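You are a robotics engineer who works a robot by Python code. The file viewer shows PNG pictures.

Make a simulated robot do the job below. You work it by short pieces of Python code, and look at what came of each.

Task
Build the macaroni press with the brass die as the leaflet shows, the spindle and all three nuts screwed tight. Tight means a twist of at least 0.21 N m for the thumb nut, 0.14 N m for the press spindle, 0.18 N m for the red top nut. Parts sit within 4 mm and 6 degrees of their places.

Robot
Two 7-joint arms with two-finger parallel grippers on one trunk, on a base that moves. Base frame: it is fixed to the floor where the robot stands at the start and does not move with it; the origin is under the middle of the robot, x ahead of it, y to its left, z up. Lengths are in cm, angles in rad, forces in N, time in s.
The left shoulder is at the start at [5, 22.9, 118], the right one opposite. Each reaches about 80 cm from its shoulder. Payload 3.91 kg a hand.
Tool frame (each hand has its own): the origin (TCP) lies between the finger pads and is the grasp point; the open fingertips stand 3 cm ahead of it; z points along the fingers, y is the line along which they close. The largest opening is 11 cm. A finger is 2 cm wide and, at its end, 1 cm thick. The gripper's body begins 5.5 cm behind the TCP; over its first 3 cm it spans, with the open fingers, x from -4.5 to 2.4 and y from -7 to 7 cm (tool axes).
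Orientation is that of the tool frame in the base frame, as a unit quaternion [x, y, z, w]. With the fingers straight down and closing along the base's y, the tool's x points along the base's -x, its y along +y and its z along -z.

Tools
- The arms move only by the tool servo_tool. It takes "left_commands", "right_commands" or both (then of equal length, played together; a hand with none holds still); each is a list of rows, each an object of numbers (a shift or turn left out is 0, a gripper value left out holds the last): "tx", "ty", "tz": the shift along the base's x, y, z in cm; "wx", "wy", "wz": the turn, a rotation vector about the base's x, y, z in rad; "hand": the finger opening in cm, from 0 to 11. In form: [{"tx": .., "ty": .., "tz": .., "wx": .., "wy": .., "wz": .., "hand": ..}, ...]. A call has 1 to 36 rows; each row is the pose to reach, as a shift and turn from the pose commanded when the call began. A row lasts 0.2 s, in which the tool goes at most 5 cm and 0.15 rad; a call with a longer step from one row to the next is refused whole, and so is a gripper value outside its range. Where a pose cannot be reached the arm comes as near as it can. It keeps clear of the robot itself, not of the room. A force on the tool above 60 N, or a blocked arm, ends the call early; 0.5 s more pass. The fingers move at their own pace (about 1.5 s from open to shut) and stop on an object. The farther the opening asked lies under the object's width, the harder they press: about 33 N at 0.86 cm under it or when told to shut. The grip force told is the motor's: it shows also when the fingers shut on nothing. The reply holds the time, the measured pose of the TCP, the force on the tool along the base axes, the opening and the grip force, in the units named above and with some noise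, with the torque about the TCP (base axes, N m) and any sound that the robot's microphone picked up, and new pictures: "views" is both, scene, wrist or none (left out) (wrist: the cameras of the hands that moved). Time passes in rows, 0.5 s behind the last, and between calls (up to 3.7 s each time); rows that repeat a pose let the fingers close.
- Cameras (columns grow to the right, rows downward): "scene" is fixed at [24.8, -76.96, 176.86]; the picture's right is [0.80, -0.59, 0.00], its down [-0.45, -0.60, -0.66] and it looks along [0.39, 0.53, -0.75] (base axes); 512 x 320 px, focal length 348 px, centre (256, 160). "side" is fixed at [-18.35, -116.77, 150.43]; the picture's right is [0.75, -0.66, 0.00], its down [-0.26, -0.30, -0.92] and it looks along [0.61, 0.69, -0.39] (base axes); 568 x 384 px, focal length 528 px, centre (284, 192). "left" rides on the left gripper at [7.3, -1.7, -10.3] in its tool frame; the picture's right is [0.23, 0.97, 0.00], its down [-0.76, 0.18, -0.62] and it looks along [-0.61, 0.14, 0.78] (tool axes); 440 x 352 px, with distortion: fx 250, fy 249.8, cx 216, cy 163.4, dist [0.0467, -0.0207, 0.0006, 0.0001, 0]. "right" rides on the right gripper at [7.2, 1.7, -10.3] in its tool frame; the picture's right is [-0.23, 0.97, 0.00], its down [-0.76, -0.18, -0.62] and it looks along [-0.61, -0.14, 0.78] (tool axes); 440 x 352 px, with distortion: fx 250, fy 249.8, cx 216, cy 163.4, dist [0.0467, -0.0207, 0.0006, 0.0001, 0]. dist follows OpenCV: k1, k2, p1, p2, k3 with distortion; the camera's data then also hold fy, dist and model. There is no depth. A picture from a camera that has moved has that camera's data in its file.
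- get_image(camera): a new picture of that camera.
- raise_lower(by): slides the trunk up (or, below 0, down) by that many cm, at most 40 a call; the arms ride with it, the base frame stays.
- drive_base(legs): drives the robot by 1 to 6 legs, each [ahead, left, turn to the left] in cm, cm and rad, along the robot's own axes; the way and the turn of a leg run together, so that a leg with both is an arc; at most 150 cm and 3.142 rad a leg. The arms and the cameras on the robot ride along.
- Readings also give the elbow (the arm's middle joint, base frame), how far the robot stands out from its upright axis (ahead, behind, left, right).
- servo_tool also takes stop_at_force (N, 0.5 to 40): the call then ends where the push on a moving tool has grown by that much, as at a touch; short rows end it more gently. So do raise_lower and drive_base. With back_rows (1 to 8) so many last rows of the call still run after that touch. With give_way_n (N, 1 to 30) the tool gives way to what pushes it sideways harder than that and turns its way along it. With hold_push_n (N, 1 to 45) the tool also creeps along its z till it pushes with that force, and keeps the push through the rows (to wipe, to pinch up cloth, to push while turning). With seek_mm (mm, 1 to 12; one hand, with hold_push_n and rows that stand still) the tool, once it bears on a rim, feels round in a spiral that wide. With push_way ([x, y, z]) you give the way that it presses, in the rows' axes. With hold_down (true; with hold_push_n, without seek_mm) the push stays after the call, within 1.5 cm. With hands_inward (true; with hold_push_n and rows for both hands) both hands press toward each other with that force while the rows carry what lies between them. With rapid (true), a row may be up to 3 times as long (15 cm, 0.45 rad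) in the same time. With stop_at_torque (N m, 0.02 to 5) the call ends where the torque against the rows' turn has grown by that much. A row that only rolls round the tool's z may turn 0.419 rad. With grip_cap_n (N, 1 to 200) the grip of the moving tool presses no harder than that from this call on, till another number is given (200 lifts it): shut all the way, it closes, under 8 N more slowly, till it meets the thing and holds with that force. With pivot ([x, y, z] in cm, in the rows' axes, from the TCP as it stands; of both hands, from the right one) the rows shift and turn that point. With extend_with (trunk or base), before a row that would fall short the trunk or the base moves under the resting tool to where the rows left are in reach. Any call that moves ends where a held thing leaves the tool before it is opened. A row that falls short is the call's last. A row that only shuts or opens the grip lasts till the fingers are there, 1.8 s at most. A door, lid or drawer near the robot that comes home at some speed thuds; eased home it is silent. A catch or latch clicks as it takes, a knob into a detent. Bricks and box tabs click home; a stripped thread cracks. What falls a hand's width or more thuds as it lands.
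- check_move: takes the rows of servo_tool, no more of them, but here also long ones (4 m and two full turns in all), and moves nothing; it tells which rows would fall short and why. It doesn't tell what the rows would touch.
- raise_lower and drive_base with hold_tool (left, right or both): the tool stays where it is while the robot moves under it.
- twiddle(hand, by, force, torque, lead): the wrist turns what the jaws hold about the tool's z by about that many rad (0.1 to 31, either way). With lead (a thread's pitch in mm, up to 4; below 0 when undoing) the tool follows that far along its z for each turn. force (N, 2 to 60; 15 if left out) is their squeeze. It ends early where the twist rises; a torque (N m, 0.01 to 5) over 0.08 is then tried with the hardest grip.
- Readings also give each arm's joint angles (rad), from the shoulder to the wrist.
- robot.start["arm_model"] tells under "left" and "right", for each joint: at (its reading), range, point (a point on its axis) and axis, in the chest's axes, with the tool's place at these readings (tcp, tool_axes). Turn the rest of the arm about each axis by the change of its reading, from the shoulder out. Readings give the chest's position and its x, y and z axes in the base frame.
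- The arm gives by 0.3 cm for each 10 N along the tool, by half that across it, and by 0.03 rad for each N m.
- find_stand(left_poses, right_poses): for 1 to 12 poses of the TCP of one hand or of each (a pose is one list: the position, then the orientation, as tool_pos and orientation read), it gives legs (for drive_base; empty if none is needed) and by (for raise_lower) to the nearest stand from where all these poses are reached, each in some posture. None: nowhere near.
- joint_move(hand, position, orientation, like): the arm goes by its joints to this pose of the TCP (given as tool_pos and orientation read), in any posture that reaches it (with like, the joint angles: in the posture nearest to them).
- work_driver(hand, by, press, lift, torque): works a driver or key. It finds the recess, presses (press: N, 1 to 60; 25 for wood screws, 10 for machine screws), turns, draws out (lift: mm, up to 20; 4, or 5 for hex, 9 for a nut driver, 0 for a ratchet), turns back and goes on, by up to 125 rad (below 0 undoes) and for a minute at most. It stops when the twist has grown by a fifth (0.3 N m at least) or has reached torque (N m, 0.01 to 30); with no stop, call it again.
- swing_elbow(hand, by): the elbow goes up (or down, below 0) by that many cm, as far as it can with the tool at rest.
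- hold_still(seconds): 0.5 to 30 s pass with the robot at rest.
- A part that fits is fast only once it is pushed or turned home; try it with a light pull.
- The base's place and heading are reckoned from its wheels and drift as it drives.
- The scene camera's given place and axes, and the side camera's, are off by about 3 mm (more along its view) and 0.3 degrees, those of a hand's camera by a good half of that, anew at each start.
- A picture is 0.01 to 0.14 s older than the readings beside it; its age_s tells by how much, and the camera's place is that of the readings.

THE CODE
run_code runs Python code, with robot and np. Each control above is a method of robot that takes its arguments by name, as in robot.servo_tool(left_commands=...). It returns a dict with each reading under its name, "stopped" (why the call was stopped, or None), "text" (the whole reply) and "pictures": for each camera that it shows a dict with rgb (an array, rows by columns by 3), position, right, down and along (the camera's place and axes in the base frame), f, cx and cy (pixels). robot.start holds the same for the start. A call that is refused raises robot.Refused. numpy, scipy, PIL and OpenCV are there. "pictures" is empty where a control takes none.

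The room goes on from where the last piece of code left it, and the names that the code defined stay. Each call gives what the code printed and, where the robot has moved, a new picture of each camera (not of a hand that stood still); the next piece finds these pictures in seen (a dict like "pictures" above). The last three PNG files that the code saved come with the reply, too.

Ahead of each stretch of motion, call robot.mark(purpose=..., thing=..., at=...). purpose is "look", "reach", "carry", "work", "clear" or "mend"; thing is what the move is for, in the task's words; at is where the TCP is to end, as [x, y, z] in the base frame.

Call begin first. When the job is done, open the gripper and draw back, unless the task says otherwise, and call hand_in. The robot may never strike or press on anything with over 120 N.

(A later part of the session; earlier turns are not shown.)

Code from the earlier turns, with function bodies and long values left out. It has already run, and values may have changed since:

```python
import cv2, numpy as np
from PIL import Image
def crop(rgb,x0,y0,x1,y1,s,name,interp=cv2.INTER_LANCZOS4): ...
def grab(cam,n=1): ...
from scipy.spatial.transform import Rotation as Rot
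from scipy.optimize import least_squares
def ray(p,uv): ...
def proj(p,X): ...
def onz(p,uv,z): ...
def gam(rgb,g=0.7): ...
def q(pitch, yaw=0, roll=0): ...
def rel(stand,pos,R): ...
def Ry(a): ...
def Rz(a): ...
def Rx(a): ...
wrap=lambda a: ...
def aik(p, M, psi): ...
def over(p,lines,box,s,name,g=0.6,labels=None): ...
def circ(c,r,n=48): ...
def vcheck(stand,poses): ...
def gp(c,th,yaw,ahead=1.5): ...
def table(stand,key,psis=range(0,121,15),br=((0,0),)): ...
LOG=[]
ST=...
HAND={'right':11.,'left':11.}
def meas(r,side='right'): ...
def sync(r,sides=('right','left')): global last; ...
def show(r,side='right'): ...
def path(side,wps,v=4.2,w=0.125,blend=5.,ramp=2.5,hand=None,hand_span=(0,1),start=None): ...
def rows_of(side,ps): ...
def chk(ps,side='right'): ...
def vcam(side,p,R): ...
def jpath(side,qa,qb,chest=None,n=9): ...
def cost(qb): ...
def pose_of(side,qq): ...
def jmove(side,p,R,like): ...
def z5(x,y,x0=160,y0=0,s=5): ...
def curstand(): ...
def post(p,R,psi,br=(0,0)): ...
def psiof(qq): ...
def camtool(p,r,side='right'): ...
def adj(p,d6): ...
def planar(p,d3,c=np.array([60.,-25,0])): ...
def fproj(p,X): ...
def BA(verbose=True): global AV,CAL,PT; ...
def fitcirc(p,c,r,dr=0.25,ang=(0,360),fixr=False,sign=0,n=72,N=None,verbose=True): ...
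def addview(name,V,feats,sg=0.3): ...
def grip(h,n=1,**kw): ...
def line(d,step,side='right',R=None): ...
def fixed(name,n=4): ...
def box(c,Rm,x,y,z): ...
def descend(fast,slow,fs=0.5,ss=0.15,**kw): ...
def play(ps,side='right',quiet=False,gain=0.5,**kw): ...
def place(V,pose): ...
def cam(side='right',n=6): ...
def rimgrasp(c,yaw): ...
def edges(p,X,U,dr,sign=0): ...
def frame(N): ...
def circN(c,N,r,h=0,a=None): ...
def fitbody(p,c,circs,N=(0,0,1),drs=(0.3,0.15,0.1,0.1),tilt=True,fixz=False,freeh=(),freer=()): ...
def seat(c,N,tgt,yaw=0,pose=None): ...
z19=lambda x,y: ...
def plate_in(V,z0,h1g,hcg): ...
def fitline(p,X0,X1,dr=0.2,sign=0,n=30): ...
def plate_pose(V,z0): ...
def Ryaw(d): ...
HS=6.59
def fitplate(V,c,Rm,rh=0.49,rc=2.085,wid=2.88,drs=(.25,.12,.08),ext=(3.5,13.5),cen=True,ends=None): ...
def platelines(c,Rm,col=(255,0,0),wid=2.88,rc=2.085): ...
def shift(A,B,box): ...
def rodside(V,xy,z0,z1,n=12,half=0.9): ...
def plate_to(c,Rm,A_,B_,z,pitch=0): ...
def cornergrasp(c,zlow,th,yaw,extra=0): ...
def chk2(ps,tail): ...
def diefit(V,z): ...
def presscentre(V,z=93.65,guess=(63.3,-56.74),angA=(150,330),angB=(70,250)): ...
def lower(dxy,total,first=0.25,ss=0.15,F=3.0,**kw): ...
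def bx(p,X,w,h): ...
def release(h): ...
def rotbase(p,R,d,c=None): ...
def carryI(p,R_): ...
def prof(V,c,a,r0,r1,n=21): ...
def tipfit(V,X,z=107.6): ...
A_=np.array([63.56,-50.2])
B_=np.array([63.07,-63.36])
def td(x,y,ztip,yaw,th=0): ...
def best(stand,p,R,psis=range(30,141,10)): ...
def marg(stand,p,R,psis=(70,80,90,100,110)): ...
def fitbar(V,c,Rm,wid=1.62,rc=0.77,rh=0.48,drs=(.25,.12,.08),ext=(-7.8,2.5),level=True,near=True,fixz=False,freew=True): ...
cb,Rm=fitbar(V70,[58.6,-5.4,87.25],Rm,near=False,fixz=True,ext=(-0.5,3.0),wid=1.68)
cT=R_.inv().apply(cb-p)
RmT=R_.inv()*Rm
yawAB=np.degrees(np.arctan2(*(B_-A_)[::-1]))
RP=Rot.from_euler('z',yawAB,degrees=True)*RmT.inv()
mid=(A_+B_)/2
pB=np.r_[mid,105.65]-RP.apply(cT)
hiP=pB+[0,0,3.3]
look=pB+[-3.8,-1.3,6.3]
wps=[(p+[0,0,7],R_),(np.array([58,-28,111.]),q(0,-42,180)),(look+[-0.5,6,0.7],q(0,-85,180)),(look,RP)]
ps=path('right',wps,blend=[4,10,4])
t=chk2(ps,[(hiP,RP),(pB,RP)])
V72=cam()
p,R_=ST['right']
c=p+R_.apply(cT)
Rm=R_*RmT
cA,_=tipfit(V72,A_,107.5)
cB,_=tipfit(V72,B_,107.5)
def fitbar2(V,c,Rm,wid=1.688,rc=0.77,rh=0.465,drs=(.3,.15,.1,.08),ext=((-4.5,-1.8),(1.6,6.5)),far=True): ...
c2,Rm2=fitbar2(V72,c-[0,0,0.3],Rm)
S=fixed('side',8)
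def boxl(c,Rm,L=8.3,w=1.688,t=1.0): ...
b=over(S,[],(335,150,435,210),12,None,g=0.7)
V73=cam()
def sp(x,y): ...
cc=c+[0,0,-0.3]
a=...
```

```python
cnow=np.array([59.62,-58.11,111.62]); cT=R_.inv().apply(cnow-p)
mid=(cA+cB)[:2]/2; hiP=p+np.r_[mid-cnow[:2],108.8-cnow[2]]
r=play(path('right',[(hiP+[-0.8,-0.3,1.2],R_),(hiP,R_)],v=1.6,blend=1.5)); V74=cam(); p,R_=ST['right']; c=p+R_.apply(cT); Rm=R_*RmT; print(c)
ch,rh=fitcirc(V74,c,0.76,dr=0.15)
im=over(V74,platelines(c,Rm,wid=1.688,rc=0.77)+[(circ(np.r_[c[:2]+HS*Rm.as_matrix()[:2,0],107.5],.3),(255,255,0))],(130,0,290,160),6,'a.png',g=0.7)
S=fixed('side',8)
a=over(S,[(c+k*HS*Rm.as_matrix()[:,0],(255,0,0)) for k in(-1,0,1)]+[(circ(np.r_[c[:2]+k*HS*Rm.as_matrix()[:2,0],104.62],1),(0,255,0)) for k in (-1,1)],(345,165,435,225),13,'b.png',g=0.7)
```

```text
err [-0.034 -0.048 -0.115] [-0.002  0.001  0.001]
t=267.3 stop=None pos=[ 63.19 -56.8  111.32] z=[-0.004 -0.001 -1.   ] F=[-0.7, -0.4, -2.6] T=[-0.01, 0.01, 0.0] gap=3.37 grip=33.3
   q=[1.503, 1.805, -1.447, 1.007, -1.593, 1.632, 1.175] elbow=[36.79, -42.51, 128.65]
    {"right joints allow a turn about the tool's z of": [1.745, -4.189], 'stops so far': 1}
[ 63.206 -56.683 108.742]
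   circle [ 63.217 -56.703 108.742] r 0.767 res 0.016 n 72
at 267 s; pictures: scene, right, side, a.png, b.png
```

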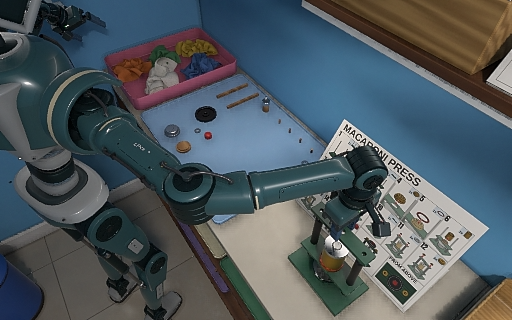

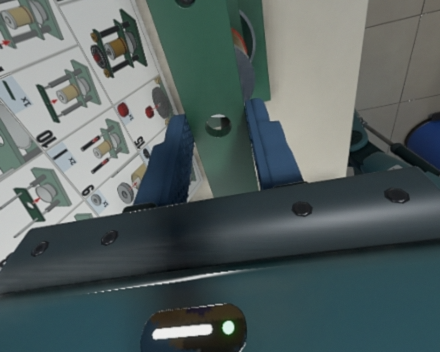

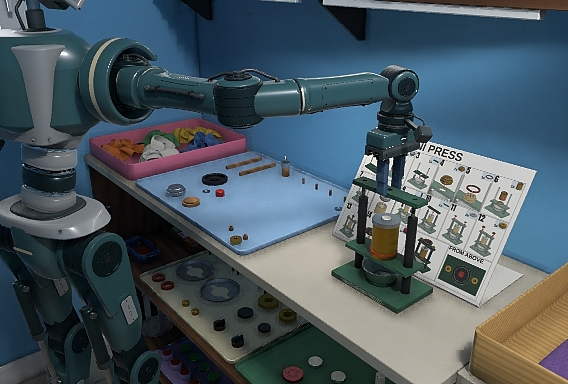

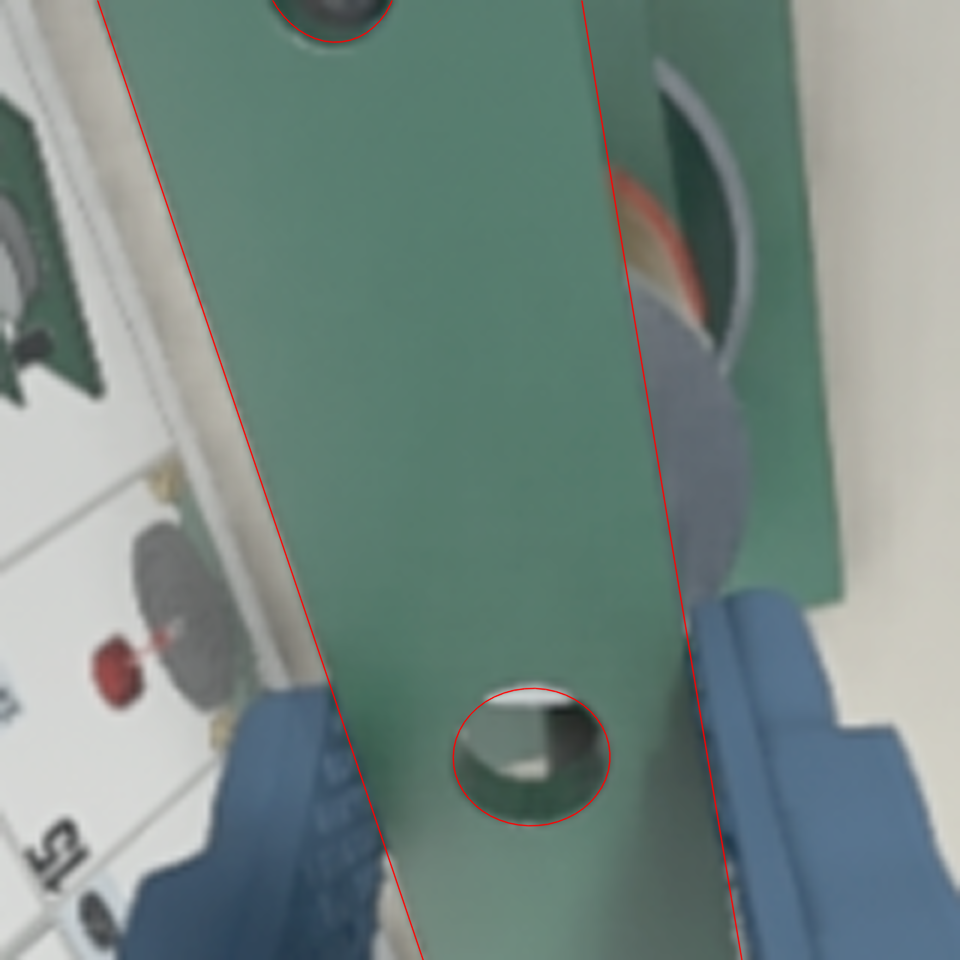

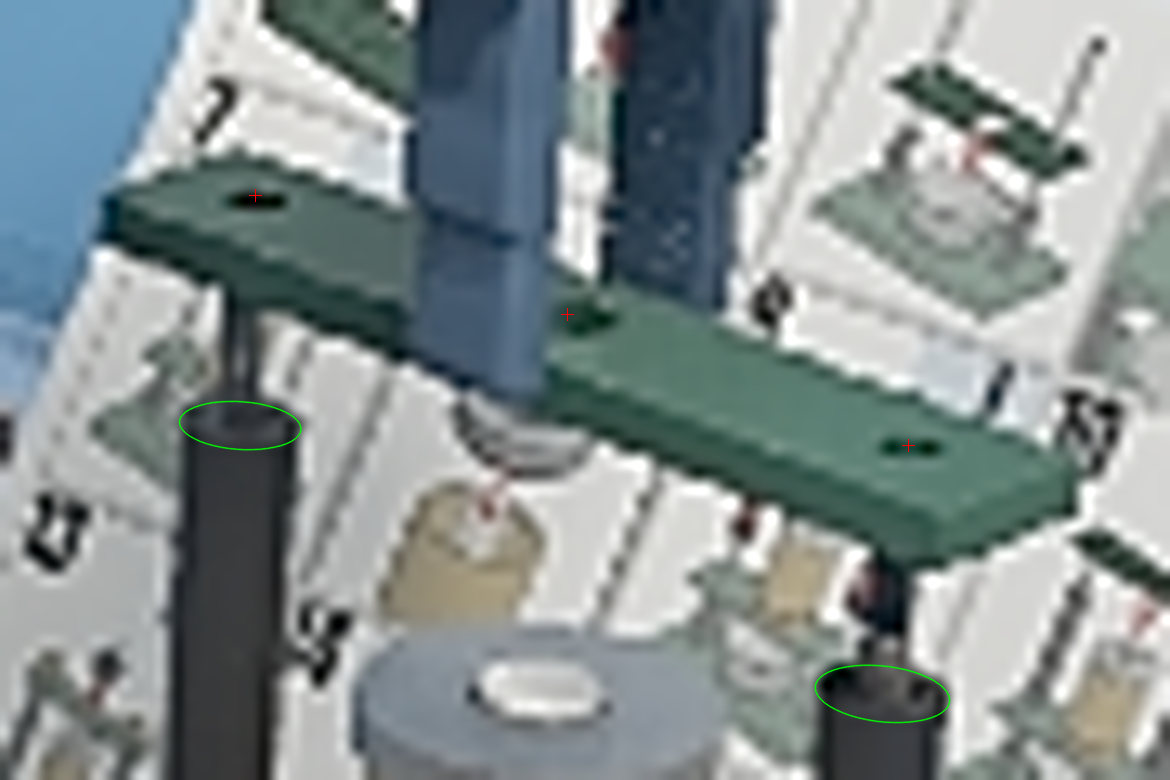

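```python
p,R_=ST['right']
zs=[0.15,0.3,0.45,0.6,0.8,1.05,1.35,1.7,2.05,2.4,2.65,2.85,3.05,3.2,3.35,3.5,3.65]
r=play([(p+[0.0,0.02,-z],R_,None) for z in zs],stop_at_force=5,gain=0)
print(ST['right'][0]+R_.apply(cT))
V75=cam(); S=fixed('side',8); over(S,[],(345,175,435,235),13,'b.png',g=0.7);
```

```text
t=270.9 stop=stopped in row 15 (right hand): the force on the tool changed by as much as was asked; the commanded pose now lies on the row's line, as far along as the tool got pos=[ 63.22 -56.74 108.36] z=[-0.004  0.001 -1.   ] F=[0.0, -0.1, 0.4] T=[0.07, 0.0, -0.01] gap=3.37 grip=33.3
   q=[1.48, 1.81, -1.548, 1.016, -1.518, 1.531, 1.178] elbow=[36.68, -42.8, 128.93]
    {"right joints allow a turn about the tool's z of": [1.745, -4.189], 'stops so far': 1, 'stopped in row 15 (right hand)': "the force on the tool changed by as much as was asked; the commanded pose now lies on the row's line, as far along as the tool got"}
[ 63.219 -56.647 105.725]
at 271 s; pictures: scene, right, side, b.png
```

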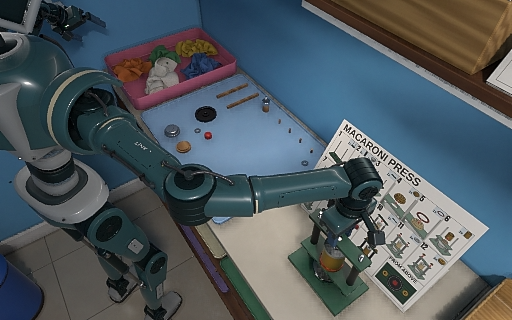

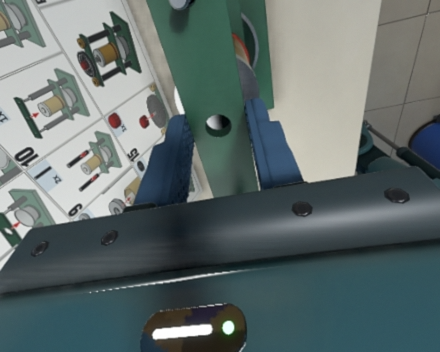

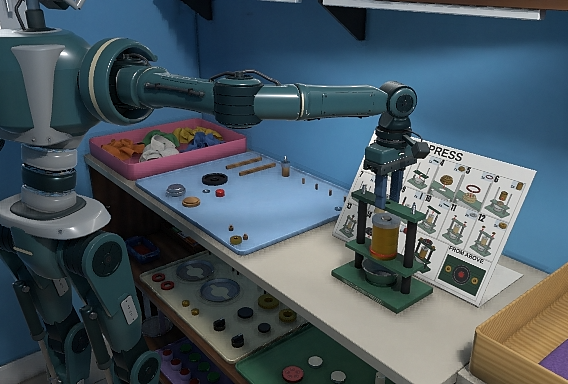

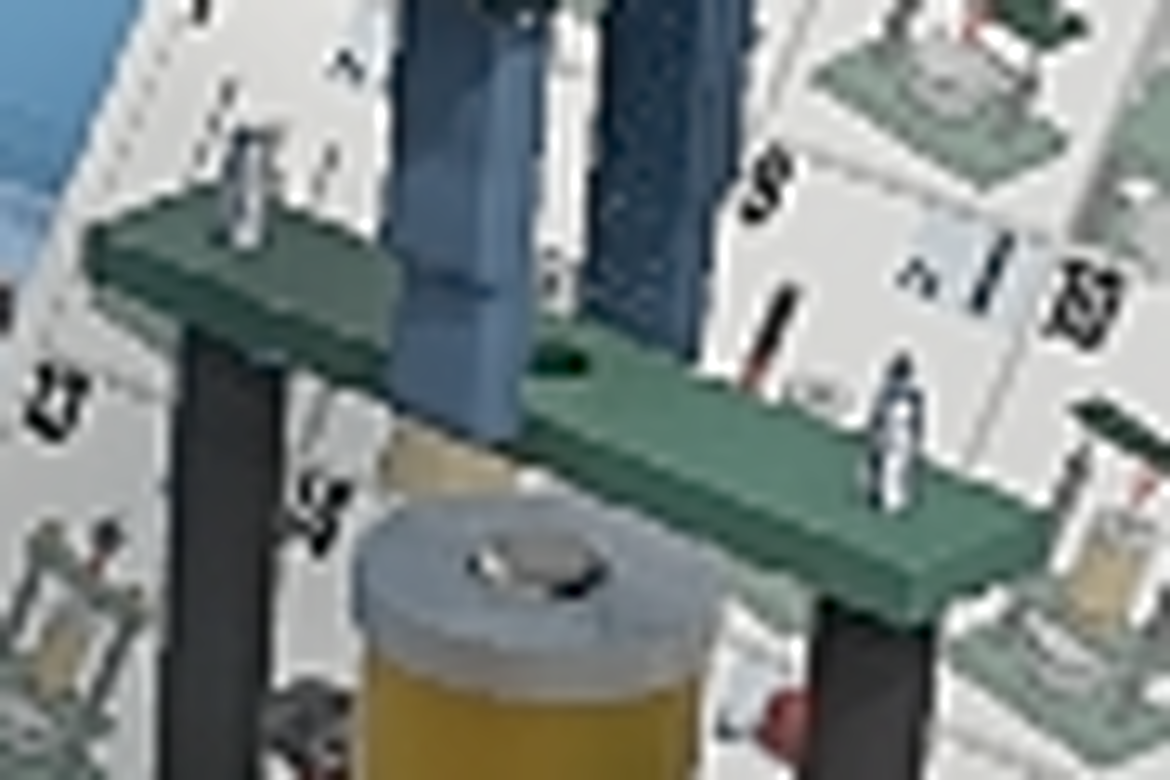

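```python
A_=cA[:2].copy(); B_=cB[:2].copy(); CEN=(A_+B_)/2
W2=np.array([84.78,-24.0,86.57]); gW,RW=td(W2[0],W2[1],86.4,5); preW=gW+[0,0,3.5]
p,R_=ST['right']
wps=[(p+[0,0,4.5],R_),(np.array([67,-41,112.]),q(0,-45,180)),(preW+[-2.5,-0.5,7],RW),(preW,RW)]
ps=path('right',wps,blend=[2.5,8,5],hand=3.6,hand_span=(0.3,1)); t=chk2(ps,[(gW,RW),(gW+[0,0,5],RW)]); print(len(ps),t); assert 'every' in t
robot.mark(purpose='clear',thing='top bar',at=[float(a) for a in p+[0,0,4.5]])
r=release(4.5); p,R_=ST['right']; wps[0]=(p+[0,0,4.5],R_)
ps=path('right',wps,blend=[2.5,8,5],hand=3.6,hand_span=(0.3,1))
robot.mark(purpose='reach',thing='washer',at=[float(a) for a in gW])
r=play(ps); V76=cam()
cw,rw=fitcirc(V76,W2,1.19,dr=0.3,ang=[(90,270)]); ch,rh=fitcirc(V76,W2,0.53,dr=0.25)
u=proj(V76,W2).astype(int)
im=over(V76,[(circ(cw,rw),(255,0,0)),(circ(ch,rh),(0,255,0))],(u[0]-30,u[1]-30,u[0]+30,u[1]+30),11,None,g=1); im2=over(V76,[],(u[0]-30,u[1]-30,u[0]+30,u[1]+30),11,None,g=1); Image.fromarray(np.hstack([im,im2])).save('a.png')
```

```text
19 every row is in reach
t=271.9 stop=None pos=[ 63.21 -56.76 108.36] z=[-0.004  0.001 -1.   ] F=[-0.1, 0.1, 0.4] T=[-0.02, -0.02, -0.03] gap=4.45 grip=0.1
   q=[1.48, 1.81, -1.548, 1.016, -1.518, 1.531, 1.178] elbow=[36.68, -42.8, 128.93]
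    {"right joints allow a turn about the tool's z of": [1.745, -4.189], 'stops so far': 1}
   err [-0.11 -0.02  0.1 ] [ 0.    -0.002 -0.007]
t=276.1 stop=None pos=[ 84.67 -24.02  93.  ] z=[ 0.002  0.    -1.   ] F=[-0.1, -0.7, -0.1] T=[0.0, 0.03, -0.01] gap=3.56 grip=0.1
   q=[1.22, 0.962, -1.545, 0.819, -1.534, 1.243, 0.133] elbow=[56.56, -28.0, 121.65]
    {"right joints allow a turn about the tool's z of": [2.793, -3.142], 'stops so far': 1}
   circle [ 84.677 -24.125  86.57 ] r 1.193 res 0.01 n 36
   circle [ 84.635 -24.141  86.57 ] r 0.472 res 0.02 n 72
at 276 s; pictures: scene, right, side, a.png
```

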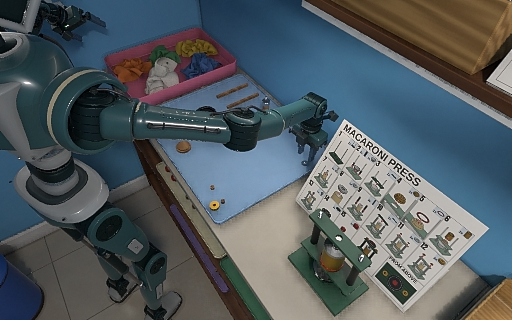

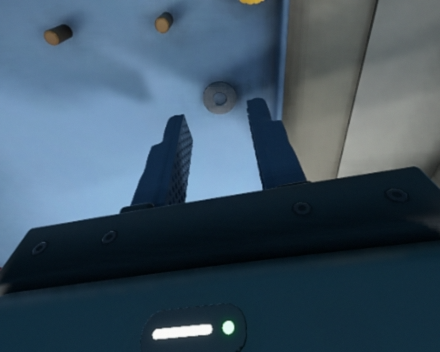

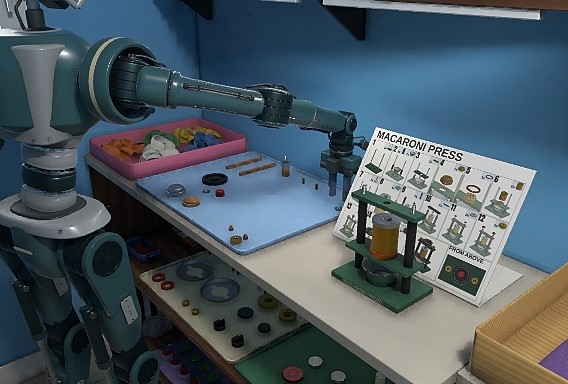

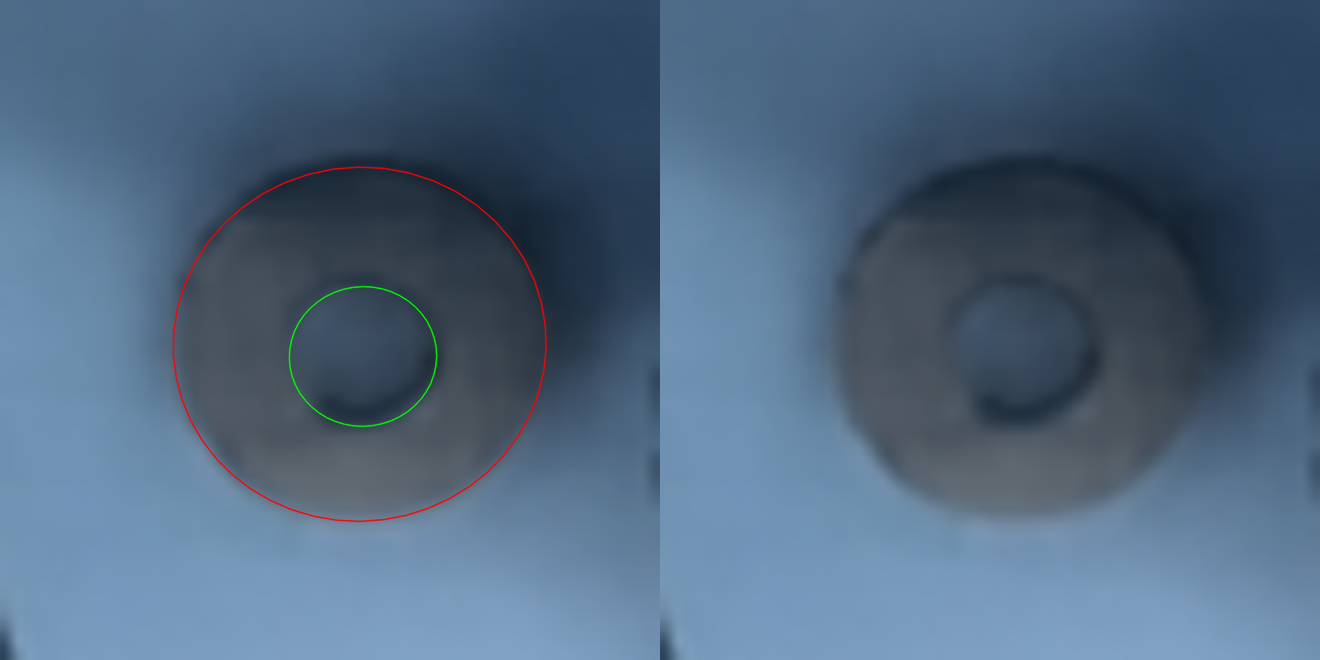

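```python
p,R_=ST['right']; gW,RW=td(84.67,-24.13,86.35,5)
zs=[2.9,2.4,1.9,1.4,1.0,0.7,0.45,0.25,0.1,-0.05,-0.2,-0.35,-0.5]
r=play([(gW+[0,0,z],RW,3.3) for z in zs],stop_at_force=3,gain=0)
V77=cam(); p,R_=ST['right']; print(p)
cw,rw=fitcirc(V77,[84.67,-24.13,p[2]-2.8],1.19,dr=0.25,ang=[(110,250)]); print(R_.inv().apply(cw-p))
over(V77,[],(170,85,280,175),9,'a.png',g=0.6);
```

```text
t=278.9 stop=stopped in row 11 (right hand): the force on the tool changed by as much as was asked; the commanded pose now lies on the row's line, as far along as the tool got pos=[ 84.56 -23.99  89.52] z=[-0.     0.002 -1.   ] F=[0.0, 0.0, -0.2] T=[-0.01, 0.01, -0.01] gap=3.27 grip=0.0
   q=[1.152, 0.897, -1.536, 0.707, -1.511, 1.183, 0.07] elbow=[56.93, -26.42, 119.46]
    {"right joints allow a turn about the tool's z of": [2.793, -2.967], 'stops so far': 1, 'stopped in row 11 (right hand)': "the force on the tool changed by as much as was asked; the commanded pose now lies on the row's line, as far along as the tool got"}
[ 84.56 -23.99  89.52]
   circle [ 84.581 -24.002  86.72 ] r 1.153 res 0.002 n 28
[0.02 0.02 2.8 ]
at 279 s; pictures: scene, right, side, a.png
```

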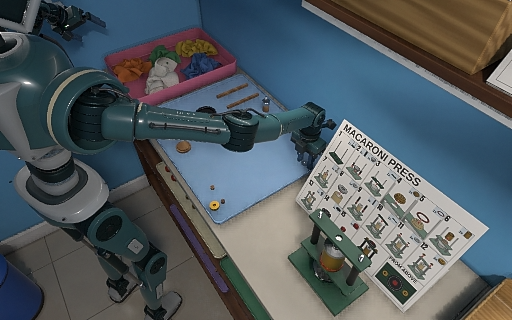

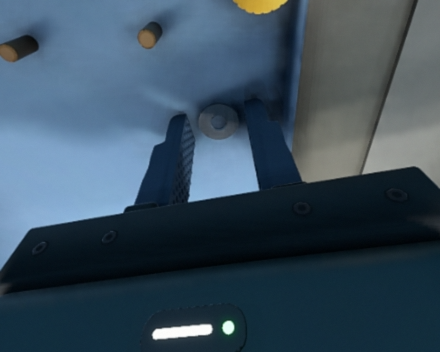

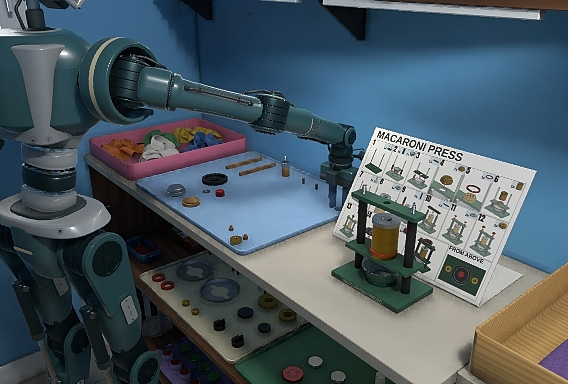

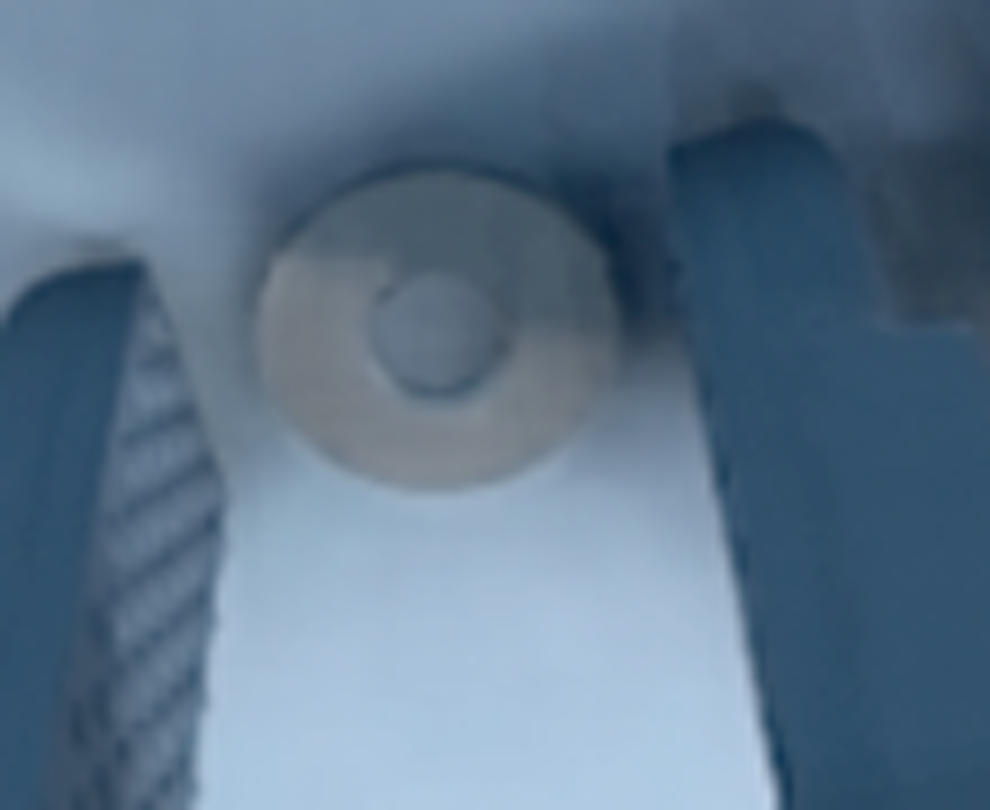

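```python
r=robot.servo_tool(right_commands=[dict(hand=3.3)]*3+[dict(hand=1.7)]*2,hold_push_n=2.5,grip_cap_n=11)
HAND['right']=1.7; sync(r,('right',)); show(r); print(r['text'][:600])
V78=cam(); p,R_=ST['right']
cw,rw=fitcirc(V78,[p[0],p[1],p[2]-2.8],1.17,dr=0.25,ang=[(125,235)]); print(R_.inv().apply(cw-p))
over(V78,[],(170,85,280,175),9,'a.png',g=0.6);
```

```text
t=281.0 stop=None pos=[ 84.59 -24.    89.51] z=[ 0.  0. -1.] F=[0.1, -0.3, 2.7] T=[0.02, 0.01, -0.01] gap=2.17 grip=9.8
   q=[1.152, 0.895, -1.538, 0.703, -1.513, 1.182, 0.07] elbow=[56.73, -26.6, 119.85]
    {"right joints allow a turn about the tool's z of": [2.793, -2.967], 'stops so far': 1}
time_s: 281.0
left_tool_pos: [46.48, 56.28, 113.32]
left_orientation: [-0.483, 0.788, -0.058, 0.376]
left_wrist_force: [0.8, -0.2, 0.0]
left_mean force: [-0.07, 0.11, 0.08]
left_ft_torque: [0.01, 0.01, 0.01]
left_finger_gap: 11.01
left_finger_force: 0.1
left_joint angles: [0.206, 0.641, 0.22, 2.3, -2.499, 1.712, -2.149]
left_elbow: [14.17, 50.77, 104.63]
right_tool_pos: [84.59, -24.0, 89.51]
right_orientation: [0.999, 0.043, 0.0, 0.0]
right_wrist_force: [0.1, -0.3, 2.7]
right_mean force: [-0.35, -0.12, 2.57]
right_ft_torque: [0.02, 0.01, -0.01]
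right_finger_gap: 2.17
right_finger_force: 9.8
ri
   circle [ 84.564 -24.     86.71 ] r 1.149 res 0.008 n 22
[-0.026 -0.002  2.8  ]
at 281 s; pictures: scene, right, side, a.png
```

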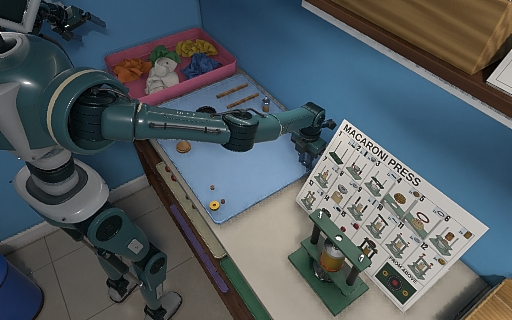

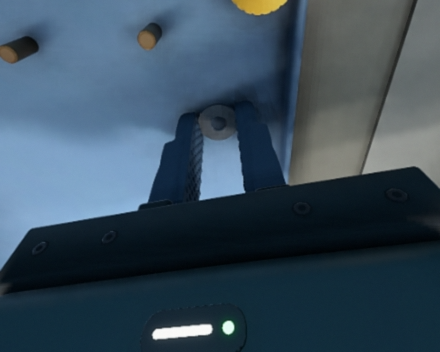

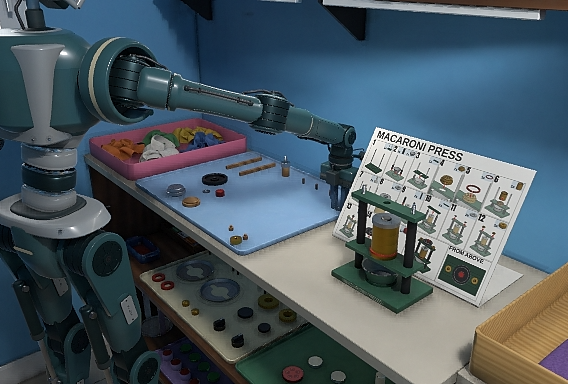

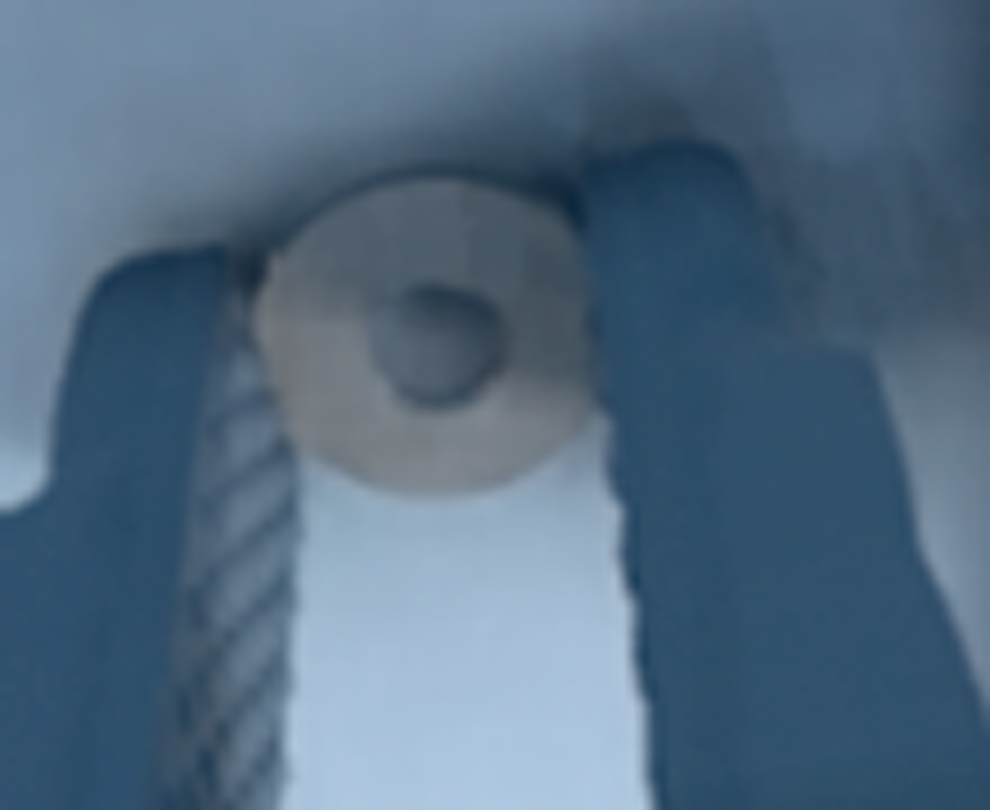

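```python
p,R_=ST['right']; cT=np.array([0.02,0.0,2.88])
RP=q(4,-50,180); hov=np.r_[B_,107.5+0.85]-RP.apply(cT); low=np.r_[B_,105.95]-RP.apply(cT)
wps=[(p+[0,0,7],R_),(np.array([72,-34,111.5]),q(0,-25,180)),(hov+[0.3,4,2.5],RP),(hov,RP)]
ps=path('right',wps,blend=[3,9,3]); t=chk2(ps,[(low,RP)]); print(len(ps),t); assert 'every' in t
robot.mark(purpose='carry',thing='washer onto the far rod',at=[float(a) for a in low])
r=play(ps); V79=cam(); p,R_=ST['right']; c=p+R_.apply(cT); print(c)
over(V79,[(circ(c,1.16),(255,0,0)),(circ(c,0.46),(255,0,0)),(circ(np.r_[B_,107.5],.3),(0,255,0)),(circ(np.r_[B_,105.68],.47),(0,255,0))],(180,70,260,160),10,'a.png',g=0.8);
over(V79,[],(180,70,260,160),10,'b.png',g=0.8);
```

```text
17 every row is in reach
t=282.5 stop=stopped in row 6 (right hand): the held thing left the tool; the commanded pose is now the measured one pos=[ 82.46 -25.95  98.97] z=[ 0.002 -0.002 -1.   ] F=[-0.2, 0.7, 0.0] T=[0.02, -0.02, 0.0] gap=1.92 grip=0.1
   q=[1.307, 1.147, -1.52, 1.079, -1.58, 1.349, 0.304] elbow=[53.85, -32.43, 124.44]
    {"right joints allow a turn about the tool's z of": [2.618, -3.316], 'stops so far': 1, 'stopped in row 6 (right hand)': 'the held thing left the tool; the commanded pose is now the measured one'}
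[ 82.486 -25.956  96.09 ]
at 282 s; pictures: scene, right, side, a.png, b.png
```

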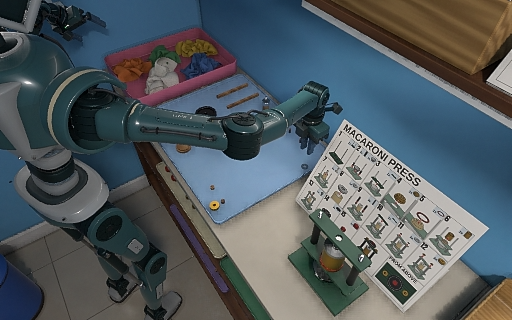

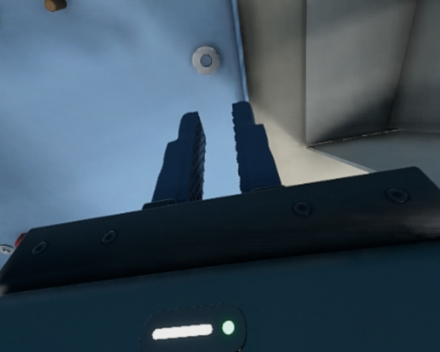

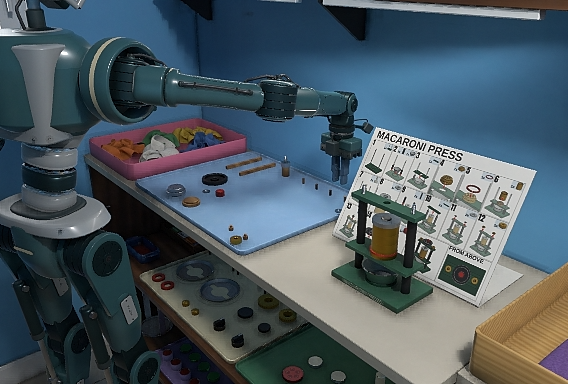

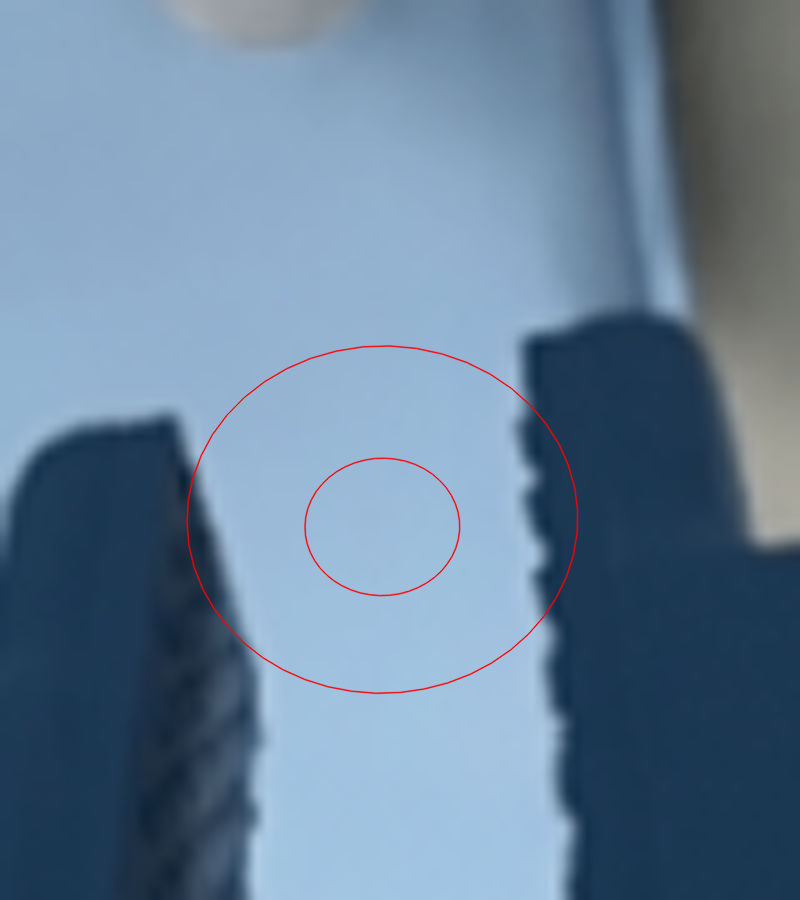

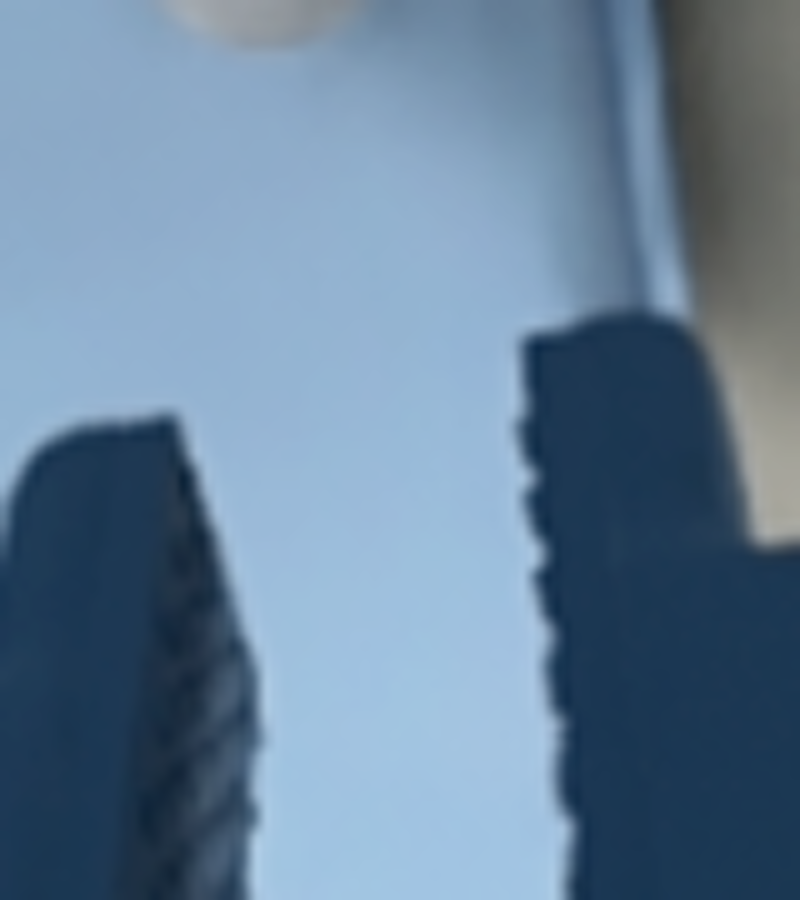

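```python
cw,rw=fitcirc(V79,[84.6,-24.0,86.6],1.18,dr=0.4); ch,rh=fitcirc(V79,cw,0.5,dr=0.2)
print(r['text'][-900:])
print(robot.start.keys())
for k in robot.start:
    if k not in ('pictures','text','arm_model'): print(k,robot.start[k])
S=fixed('side',8); u=proj(S,ST['right'][0]).astype(int); over(S,[],(u[0]-25,u[1]-30,u[0]+25,u[1]+20),16,'b.png',g=0.7)
Lf=grab('left',6); crop(gam(Lf['rgb'],0.6),60,70,140,150,10,'c.png')
```

```text
circle [ 84.742 -24.184  86.6  ] r 1.125 res 0.102 n 72
   circle [ 84.825 -24.208  86.6  ] r 0.526 res 0.057 n 72
 0.0, -0.01]
left_finger_gap: 11.01
left_finger_force: 0.0
left_joint angles: [0.206, 0.641, 0.22, 2.3, -2.499, 1.712, -2.149]
left_elbow: [14.17, 50.77, 104.63]
right_tool_pos: [82.46, -25.95, 98.97]
right_orientation: [1.0, -0.002, 0.001, 0.001]
right_wrist_force: [-0.2, 0.7, 0.0]
right_ft_torque: [0.02, -0.02, 0.0]
right_finger_gap: 1.92
right_finger_force: 0.1
right_joint angles: [1.307, 1.147, -1.52, 1.079, -1.58, 1.349, 0.304]
right_elbow: [53.85, -32.43, 124.44]
right joints allow a turn about the tool's z of: [2.618, -3.316]
trunk travel left (down, up): [-50.2, 0.1]
robot x, y, heading: [17.87, 7.52, 0.365]
stands out: [57.0, 29.5, 48.7, 61.1]
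chest position: [17.84, 7.48, 128.17]
chest axes: [[0.933, 0.3598, -0.0001], [-0.3598, 0.933, 0.0], [0.0001, 0.0, 1.0]]
stops so far: 1
stopped in row 6 (right hand): the held thing left the tool; the commanded pose is now the measured one
dict_keys(['stopped', 'text', 'time_s', 'left_tool_pos', 'left_orientation', 'left_wrist_force', 'left_ft_torque', 'left_finger_gap', 'left_finger_force', 'left_joint angles', 'left_elbow', 'right_tool_pos', 'right_orientation', 'right_wrist_force', 'right_ft_torque', 'right_finger_gap', 'right_finger_force', 'right_joint angles', 'right_elbow', 'trunk travel left (down, up)', 'robot x, y, heading', 'stands out', 'chest position', 'chest axes', 'pictures', 'arm_model'])
stopped None
time_s 0.0
left_tool_pos [45.37, -1.35, 111.74]
left_orientation [-0.001, 1.0, -0.001, 0.0]
left_wrist_force [-0.2, 0.2, -0.6]
left_ft_torque [-0.01, 0.0, 0.02]
left_finger_gap 11.01
left_finger_force 0.1
left_joint angles [1.847, 0.175, -1.531, 1.419, -1.314, 1.696, -1.874]
left_elbow [34.8, 26.52, 126.42]
right_tool_pos [31.44, -27.28, 120.24]
right_orientation [0.0, 1.0, 0.0, 0.0]
right_wrist_force [-0.2, 0.9, 0.0]
right_ft_torque [0.02, 0.01, 0.03]
right_finger_gap 11.01
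right_finger_force 0.1
right_joint angles [-0.059, 2.262, 0.529, 2.087, -0.766, 1.55, -2.421]
right_elbow [8.06, -46.12, 138.69]
trunk travel left (down, up) [-40.0, 10.3]
robot x, y, heading [0.15, -0.3, -0.003]
stands out [49.9, 29.5, 32.1, 53.6]
chest position [0.15, 0.0, 117.93]
chest axes [[1.0, 0.0, 0.0], [0.0, 1.0, 0.0], [0.0, 0.0, 1.0]]
at 282 s; pictures: b.png, c.png
```

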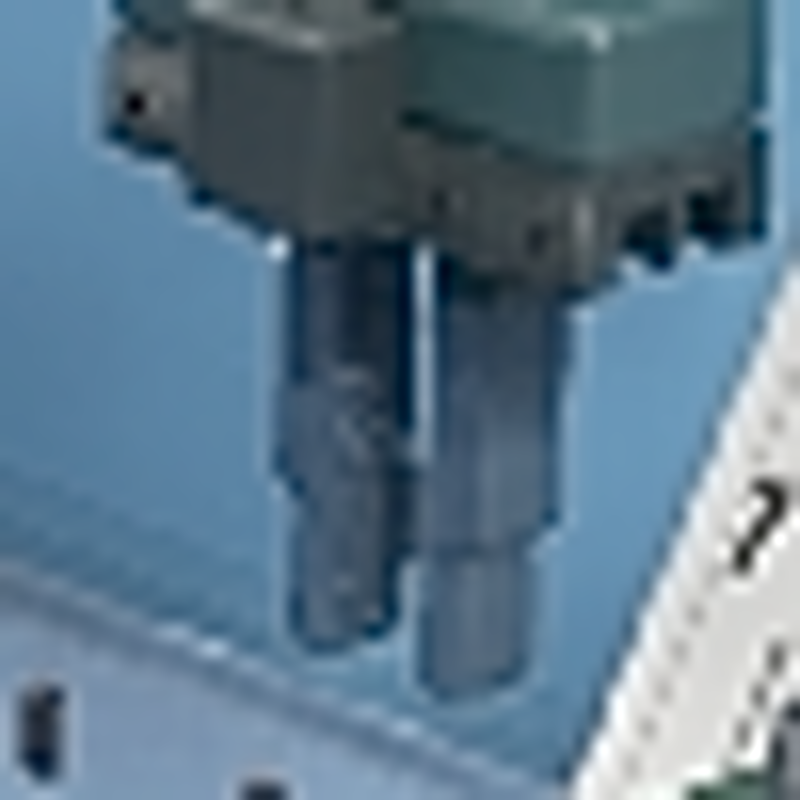

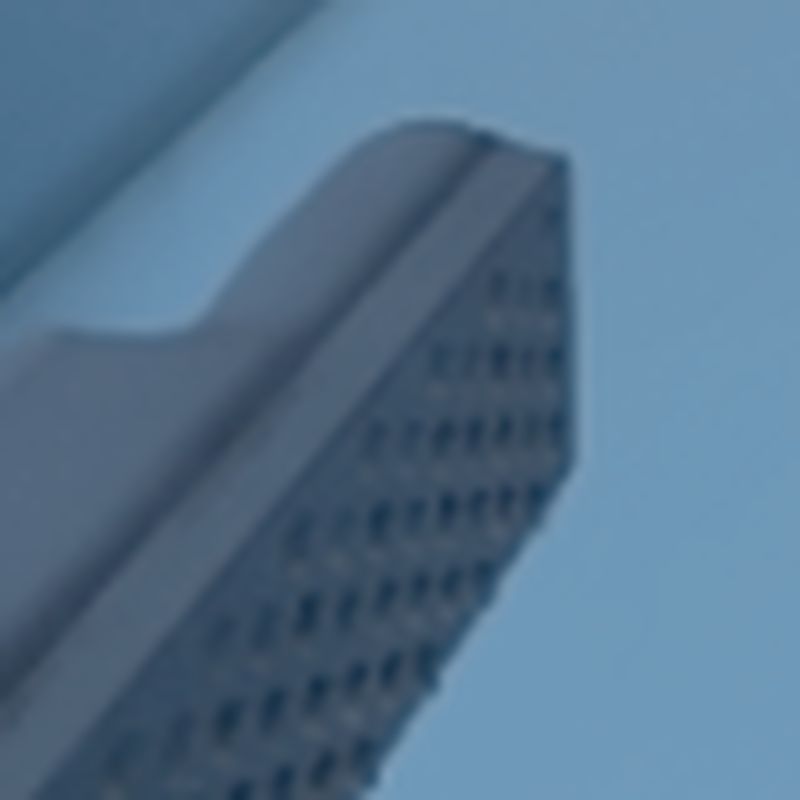

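```python
c0=onz(V79,np.array([206,60.]),86.6); print(c0)
cw,rw=fitcirc(V79,c0,1.18,dr=0.3); ch,rh=fitcirc(V79,cw,0.5,dr=0.2)
a=over(V79,[(circ(cw,rw),(255,0,0)),(circ([84.58,-24.0,86.6],1.18),(0,255,0))],(176,30,236,90),11,None,g=.8); b=over(V79,[],(176,30,236,90),11,None,g=.8); Image.fromarray(np.hstack([a,b])).save('a.png')
# fingertip corners in the tool frame: left finger's pad corners in V77 (gap 3.27)
for V,gap,pts in ((V77,3.27,[z5(143,258,170,85,9),z5(228,490,170,85,9)]),(V79,1.92,[z5(177,413,180,70,10),z5(259,690,180,70,10)])):
    p_,R2=V['tool'] if V is V77 else ST['right']
    for u in pts:
        d=R2.inv().apply(ray(V,u)); o=R2.inv().apply(V['position']-p_); t=(-gap/2-o[1])/d[1]; print(gap,(o+t*d).round(2), 'at z=3.05:',(o+d*(3.05-o[2])/d[2]).round(2))
print(LOG[-3]['right_finger_gap'],[ (l['time_s'],l['right_finger_gap'],l['right_finger_force']) for l in LOG if l['right_finger_force']>3][:60])
```

```text
[ 83.503 -25.227  86.6  ]
   circle [ 83.457 -25.17   86.6  ] r 1.192 res 0.01 n 72
   circle [ 83.48  -25.194  86.6  ] r 0.525 res 0.007 n 72
3.27 [ 1.13 -1.64  2.65] at z=3.05: [ 0.94 -1.73  3.05]
3.27 [-0.77 -1.64  2.83] at z=3.05: [-0.91 -1.69  3.05]
1.92 [ 1.07 -0.96  2.75] at z=3.05: [ 0.93 -1.02  3.05]
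1.92 [-0.8  -0.96  2.68] at z=3.05: [-1.02 -1.03  3.05]
3.27 [(26.6, 1.88, 15.9), (31.2, 1.88, 15.8), (32.6, 1.88, 16.3), (36.7, 1.87, 16.4), (39.6, 1.87, 16.3), (44.9, 1.87, 16.3), (52.0, 1.91, 18.0), (56.3, 1.91, 17.8), (57.7, 1.91, 18.2), (60.9, 1.91, 18.1), (67.9, 1.91, 18.5), (70.1, 1.91, 18.0), (77.3, 0.41, 32.8), (81.1, 0.38, 33.0), (82.7, 0.38, 33.4), (85.4, 0.38, 32.7), (95.8, 5.81, 33.2), (97.3, 5.83, 32.8), (101.9, 5.83, 33.2), (103.3, 5.83, 33.5), (105.8, 5.83, 32.7), (111.2, 5.83, 32.6), (113.4, 5.83, 33.1), (121.0, 5.74, 29.4), (124.9, 5.74, 29.5), (126.6, 5.74, 29.3), (128.9, 5.74, 28.9), (138.5, 5.79, 19.7), (143.6, 5.79, 19.3), (145.2, 5.79, 19.5), (147.4, 5.79, 20.0), (150.4, 5.79, 19.7), (158.5, 5.56, 26.4), (164.0, 5.55, 26.5), (165.6, 5.55, 26.4), (168.6, 5.55, 26.5), (178.9, 1.86, 32.8), (184.6, 1.84, 31.9), (186.3, 1.84, 32.3), (191.2, 1.84, 32.2), (202.5, 5.8, 31.3), (207.7, 5.8, 31.1), (209.4, 5.8, 31.5), (212.7, 5.8, 31.2), (219.4, 1.84, 19.7), (223.4, 1.84, 19.4), (224.7, 1.84, 19.1), (226.6, 1.84, 19.4), (233.8, 1.84, 19.1), (240.4, 1.91, 20.5), (244.0, 1.9, 20.2), (246.3, 1.9, 19.8), (253.1, 1.9, 19.5), (261.4, 3.37, 33.1), (265.7, 3.37, 32.8), (267.3, 3.37, 33.3), (270.9, 3.37, 33.3), (281.0, 2.17, 9.8)]
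at 282 s; pictures: a.png
```

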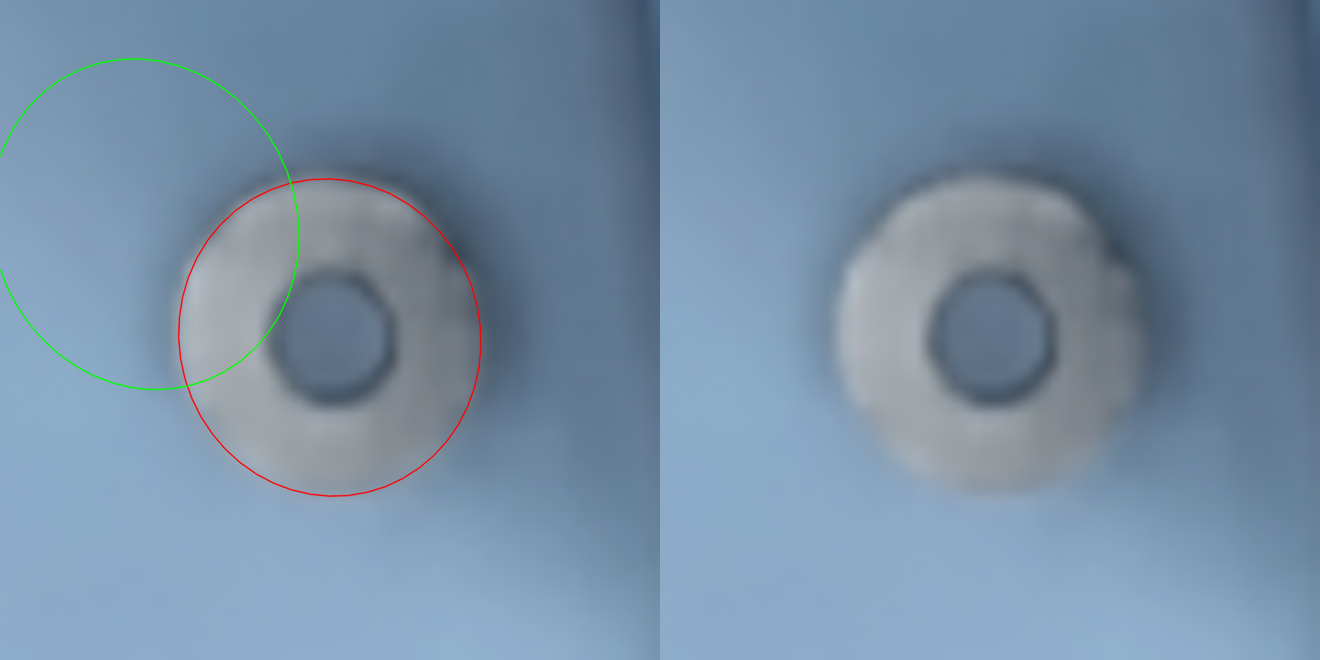

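```python
for V,px in ((V79,[(231,10),(237,60),(242,95)]),(V77,[(289,20),(287,100)])):
    for u in px: print([onz(V,np.array(u,float),z).round(2) for z in (86.4,87.4)])
L=[(np.array([[x,y,86.4] for x in (78,82,86,90)]),c) for y,c in ((-27.5,(255,0,0)),(-28,(0,255,0)),(-28.5,(255,255,0)))]
a=over(V77,L,(230,0,330,160),6,None,g=.6); b=over(V79,L,(180,0,280,160),6,None,g=.6); Image.fromarray(np.hstack([a,b])).save('a.png')
```

```text
[array([ 86.58, -28.04,  86.4 ]), array([ 86.71, -28.02,  87.4 ])]
[array([ 82.82, -27.84,  86.4 ]), array([ 83.12, -27.83,  87.4 ])]
[array([ 79.57, -27.75,  86.4 ]), array([ 80.01, -27.74,  87.4 ])]
[array([ 89.3 , -27.97,  86.4 ]), array([ 89.49, -27.74,  87.4 ])]
[array([ 85.31, -28.05,  86.4 ]), array([ 85.8 , -27.81,  87.4 ])]
at 282 s; pictures: a.png
```

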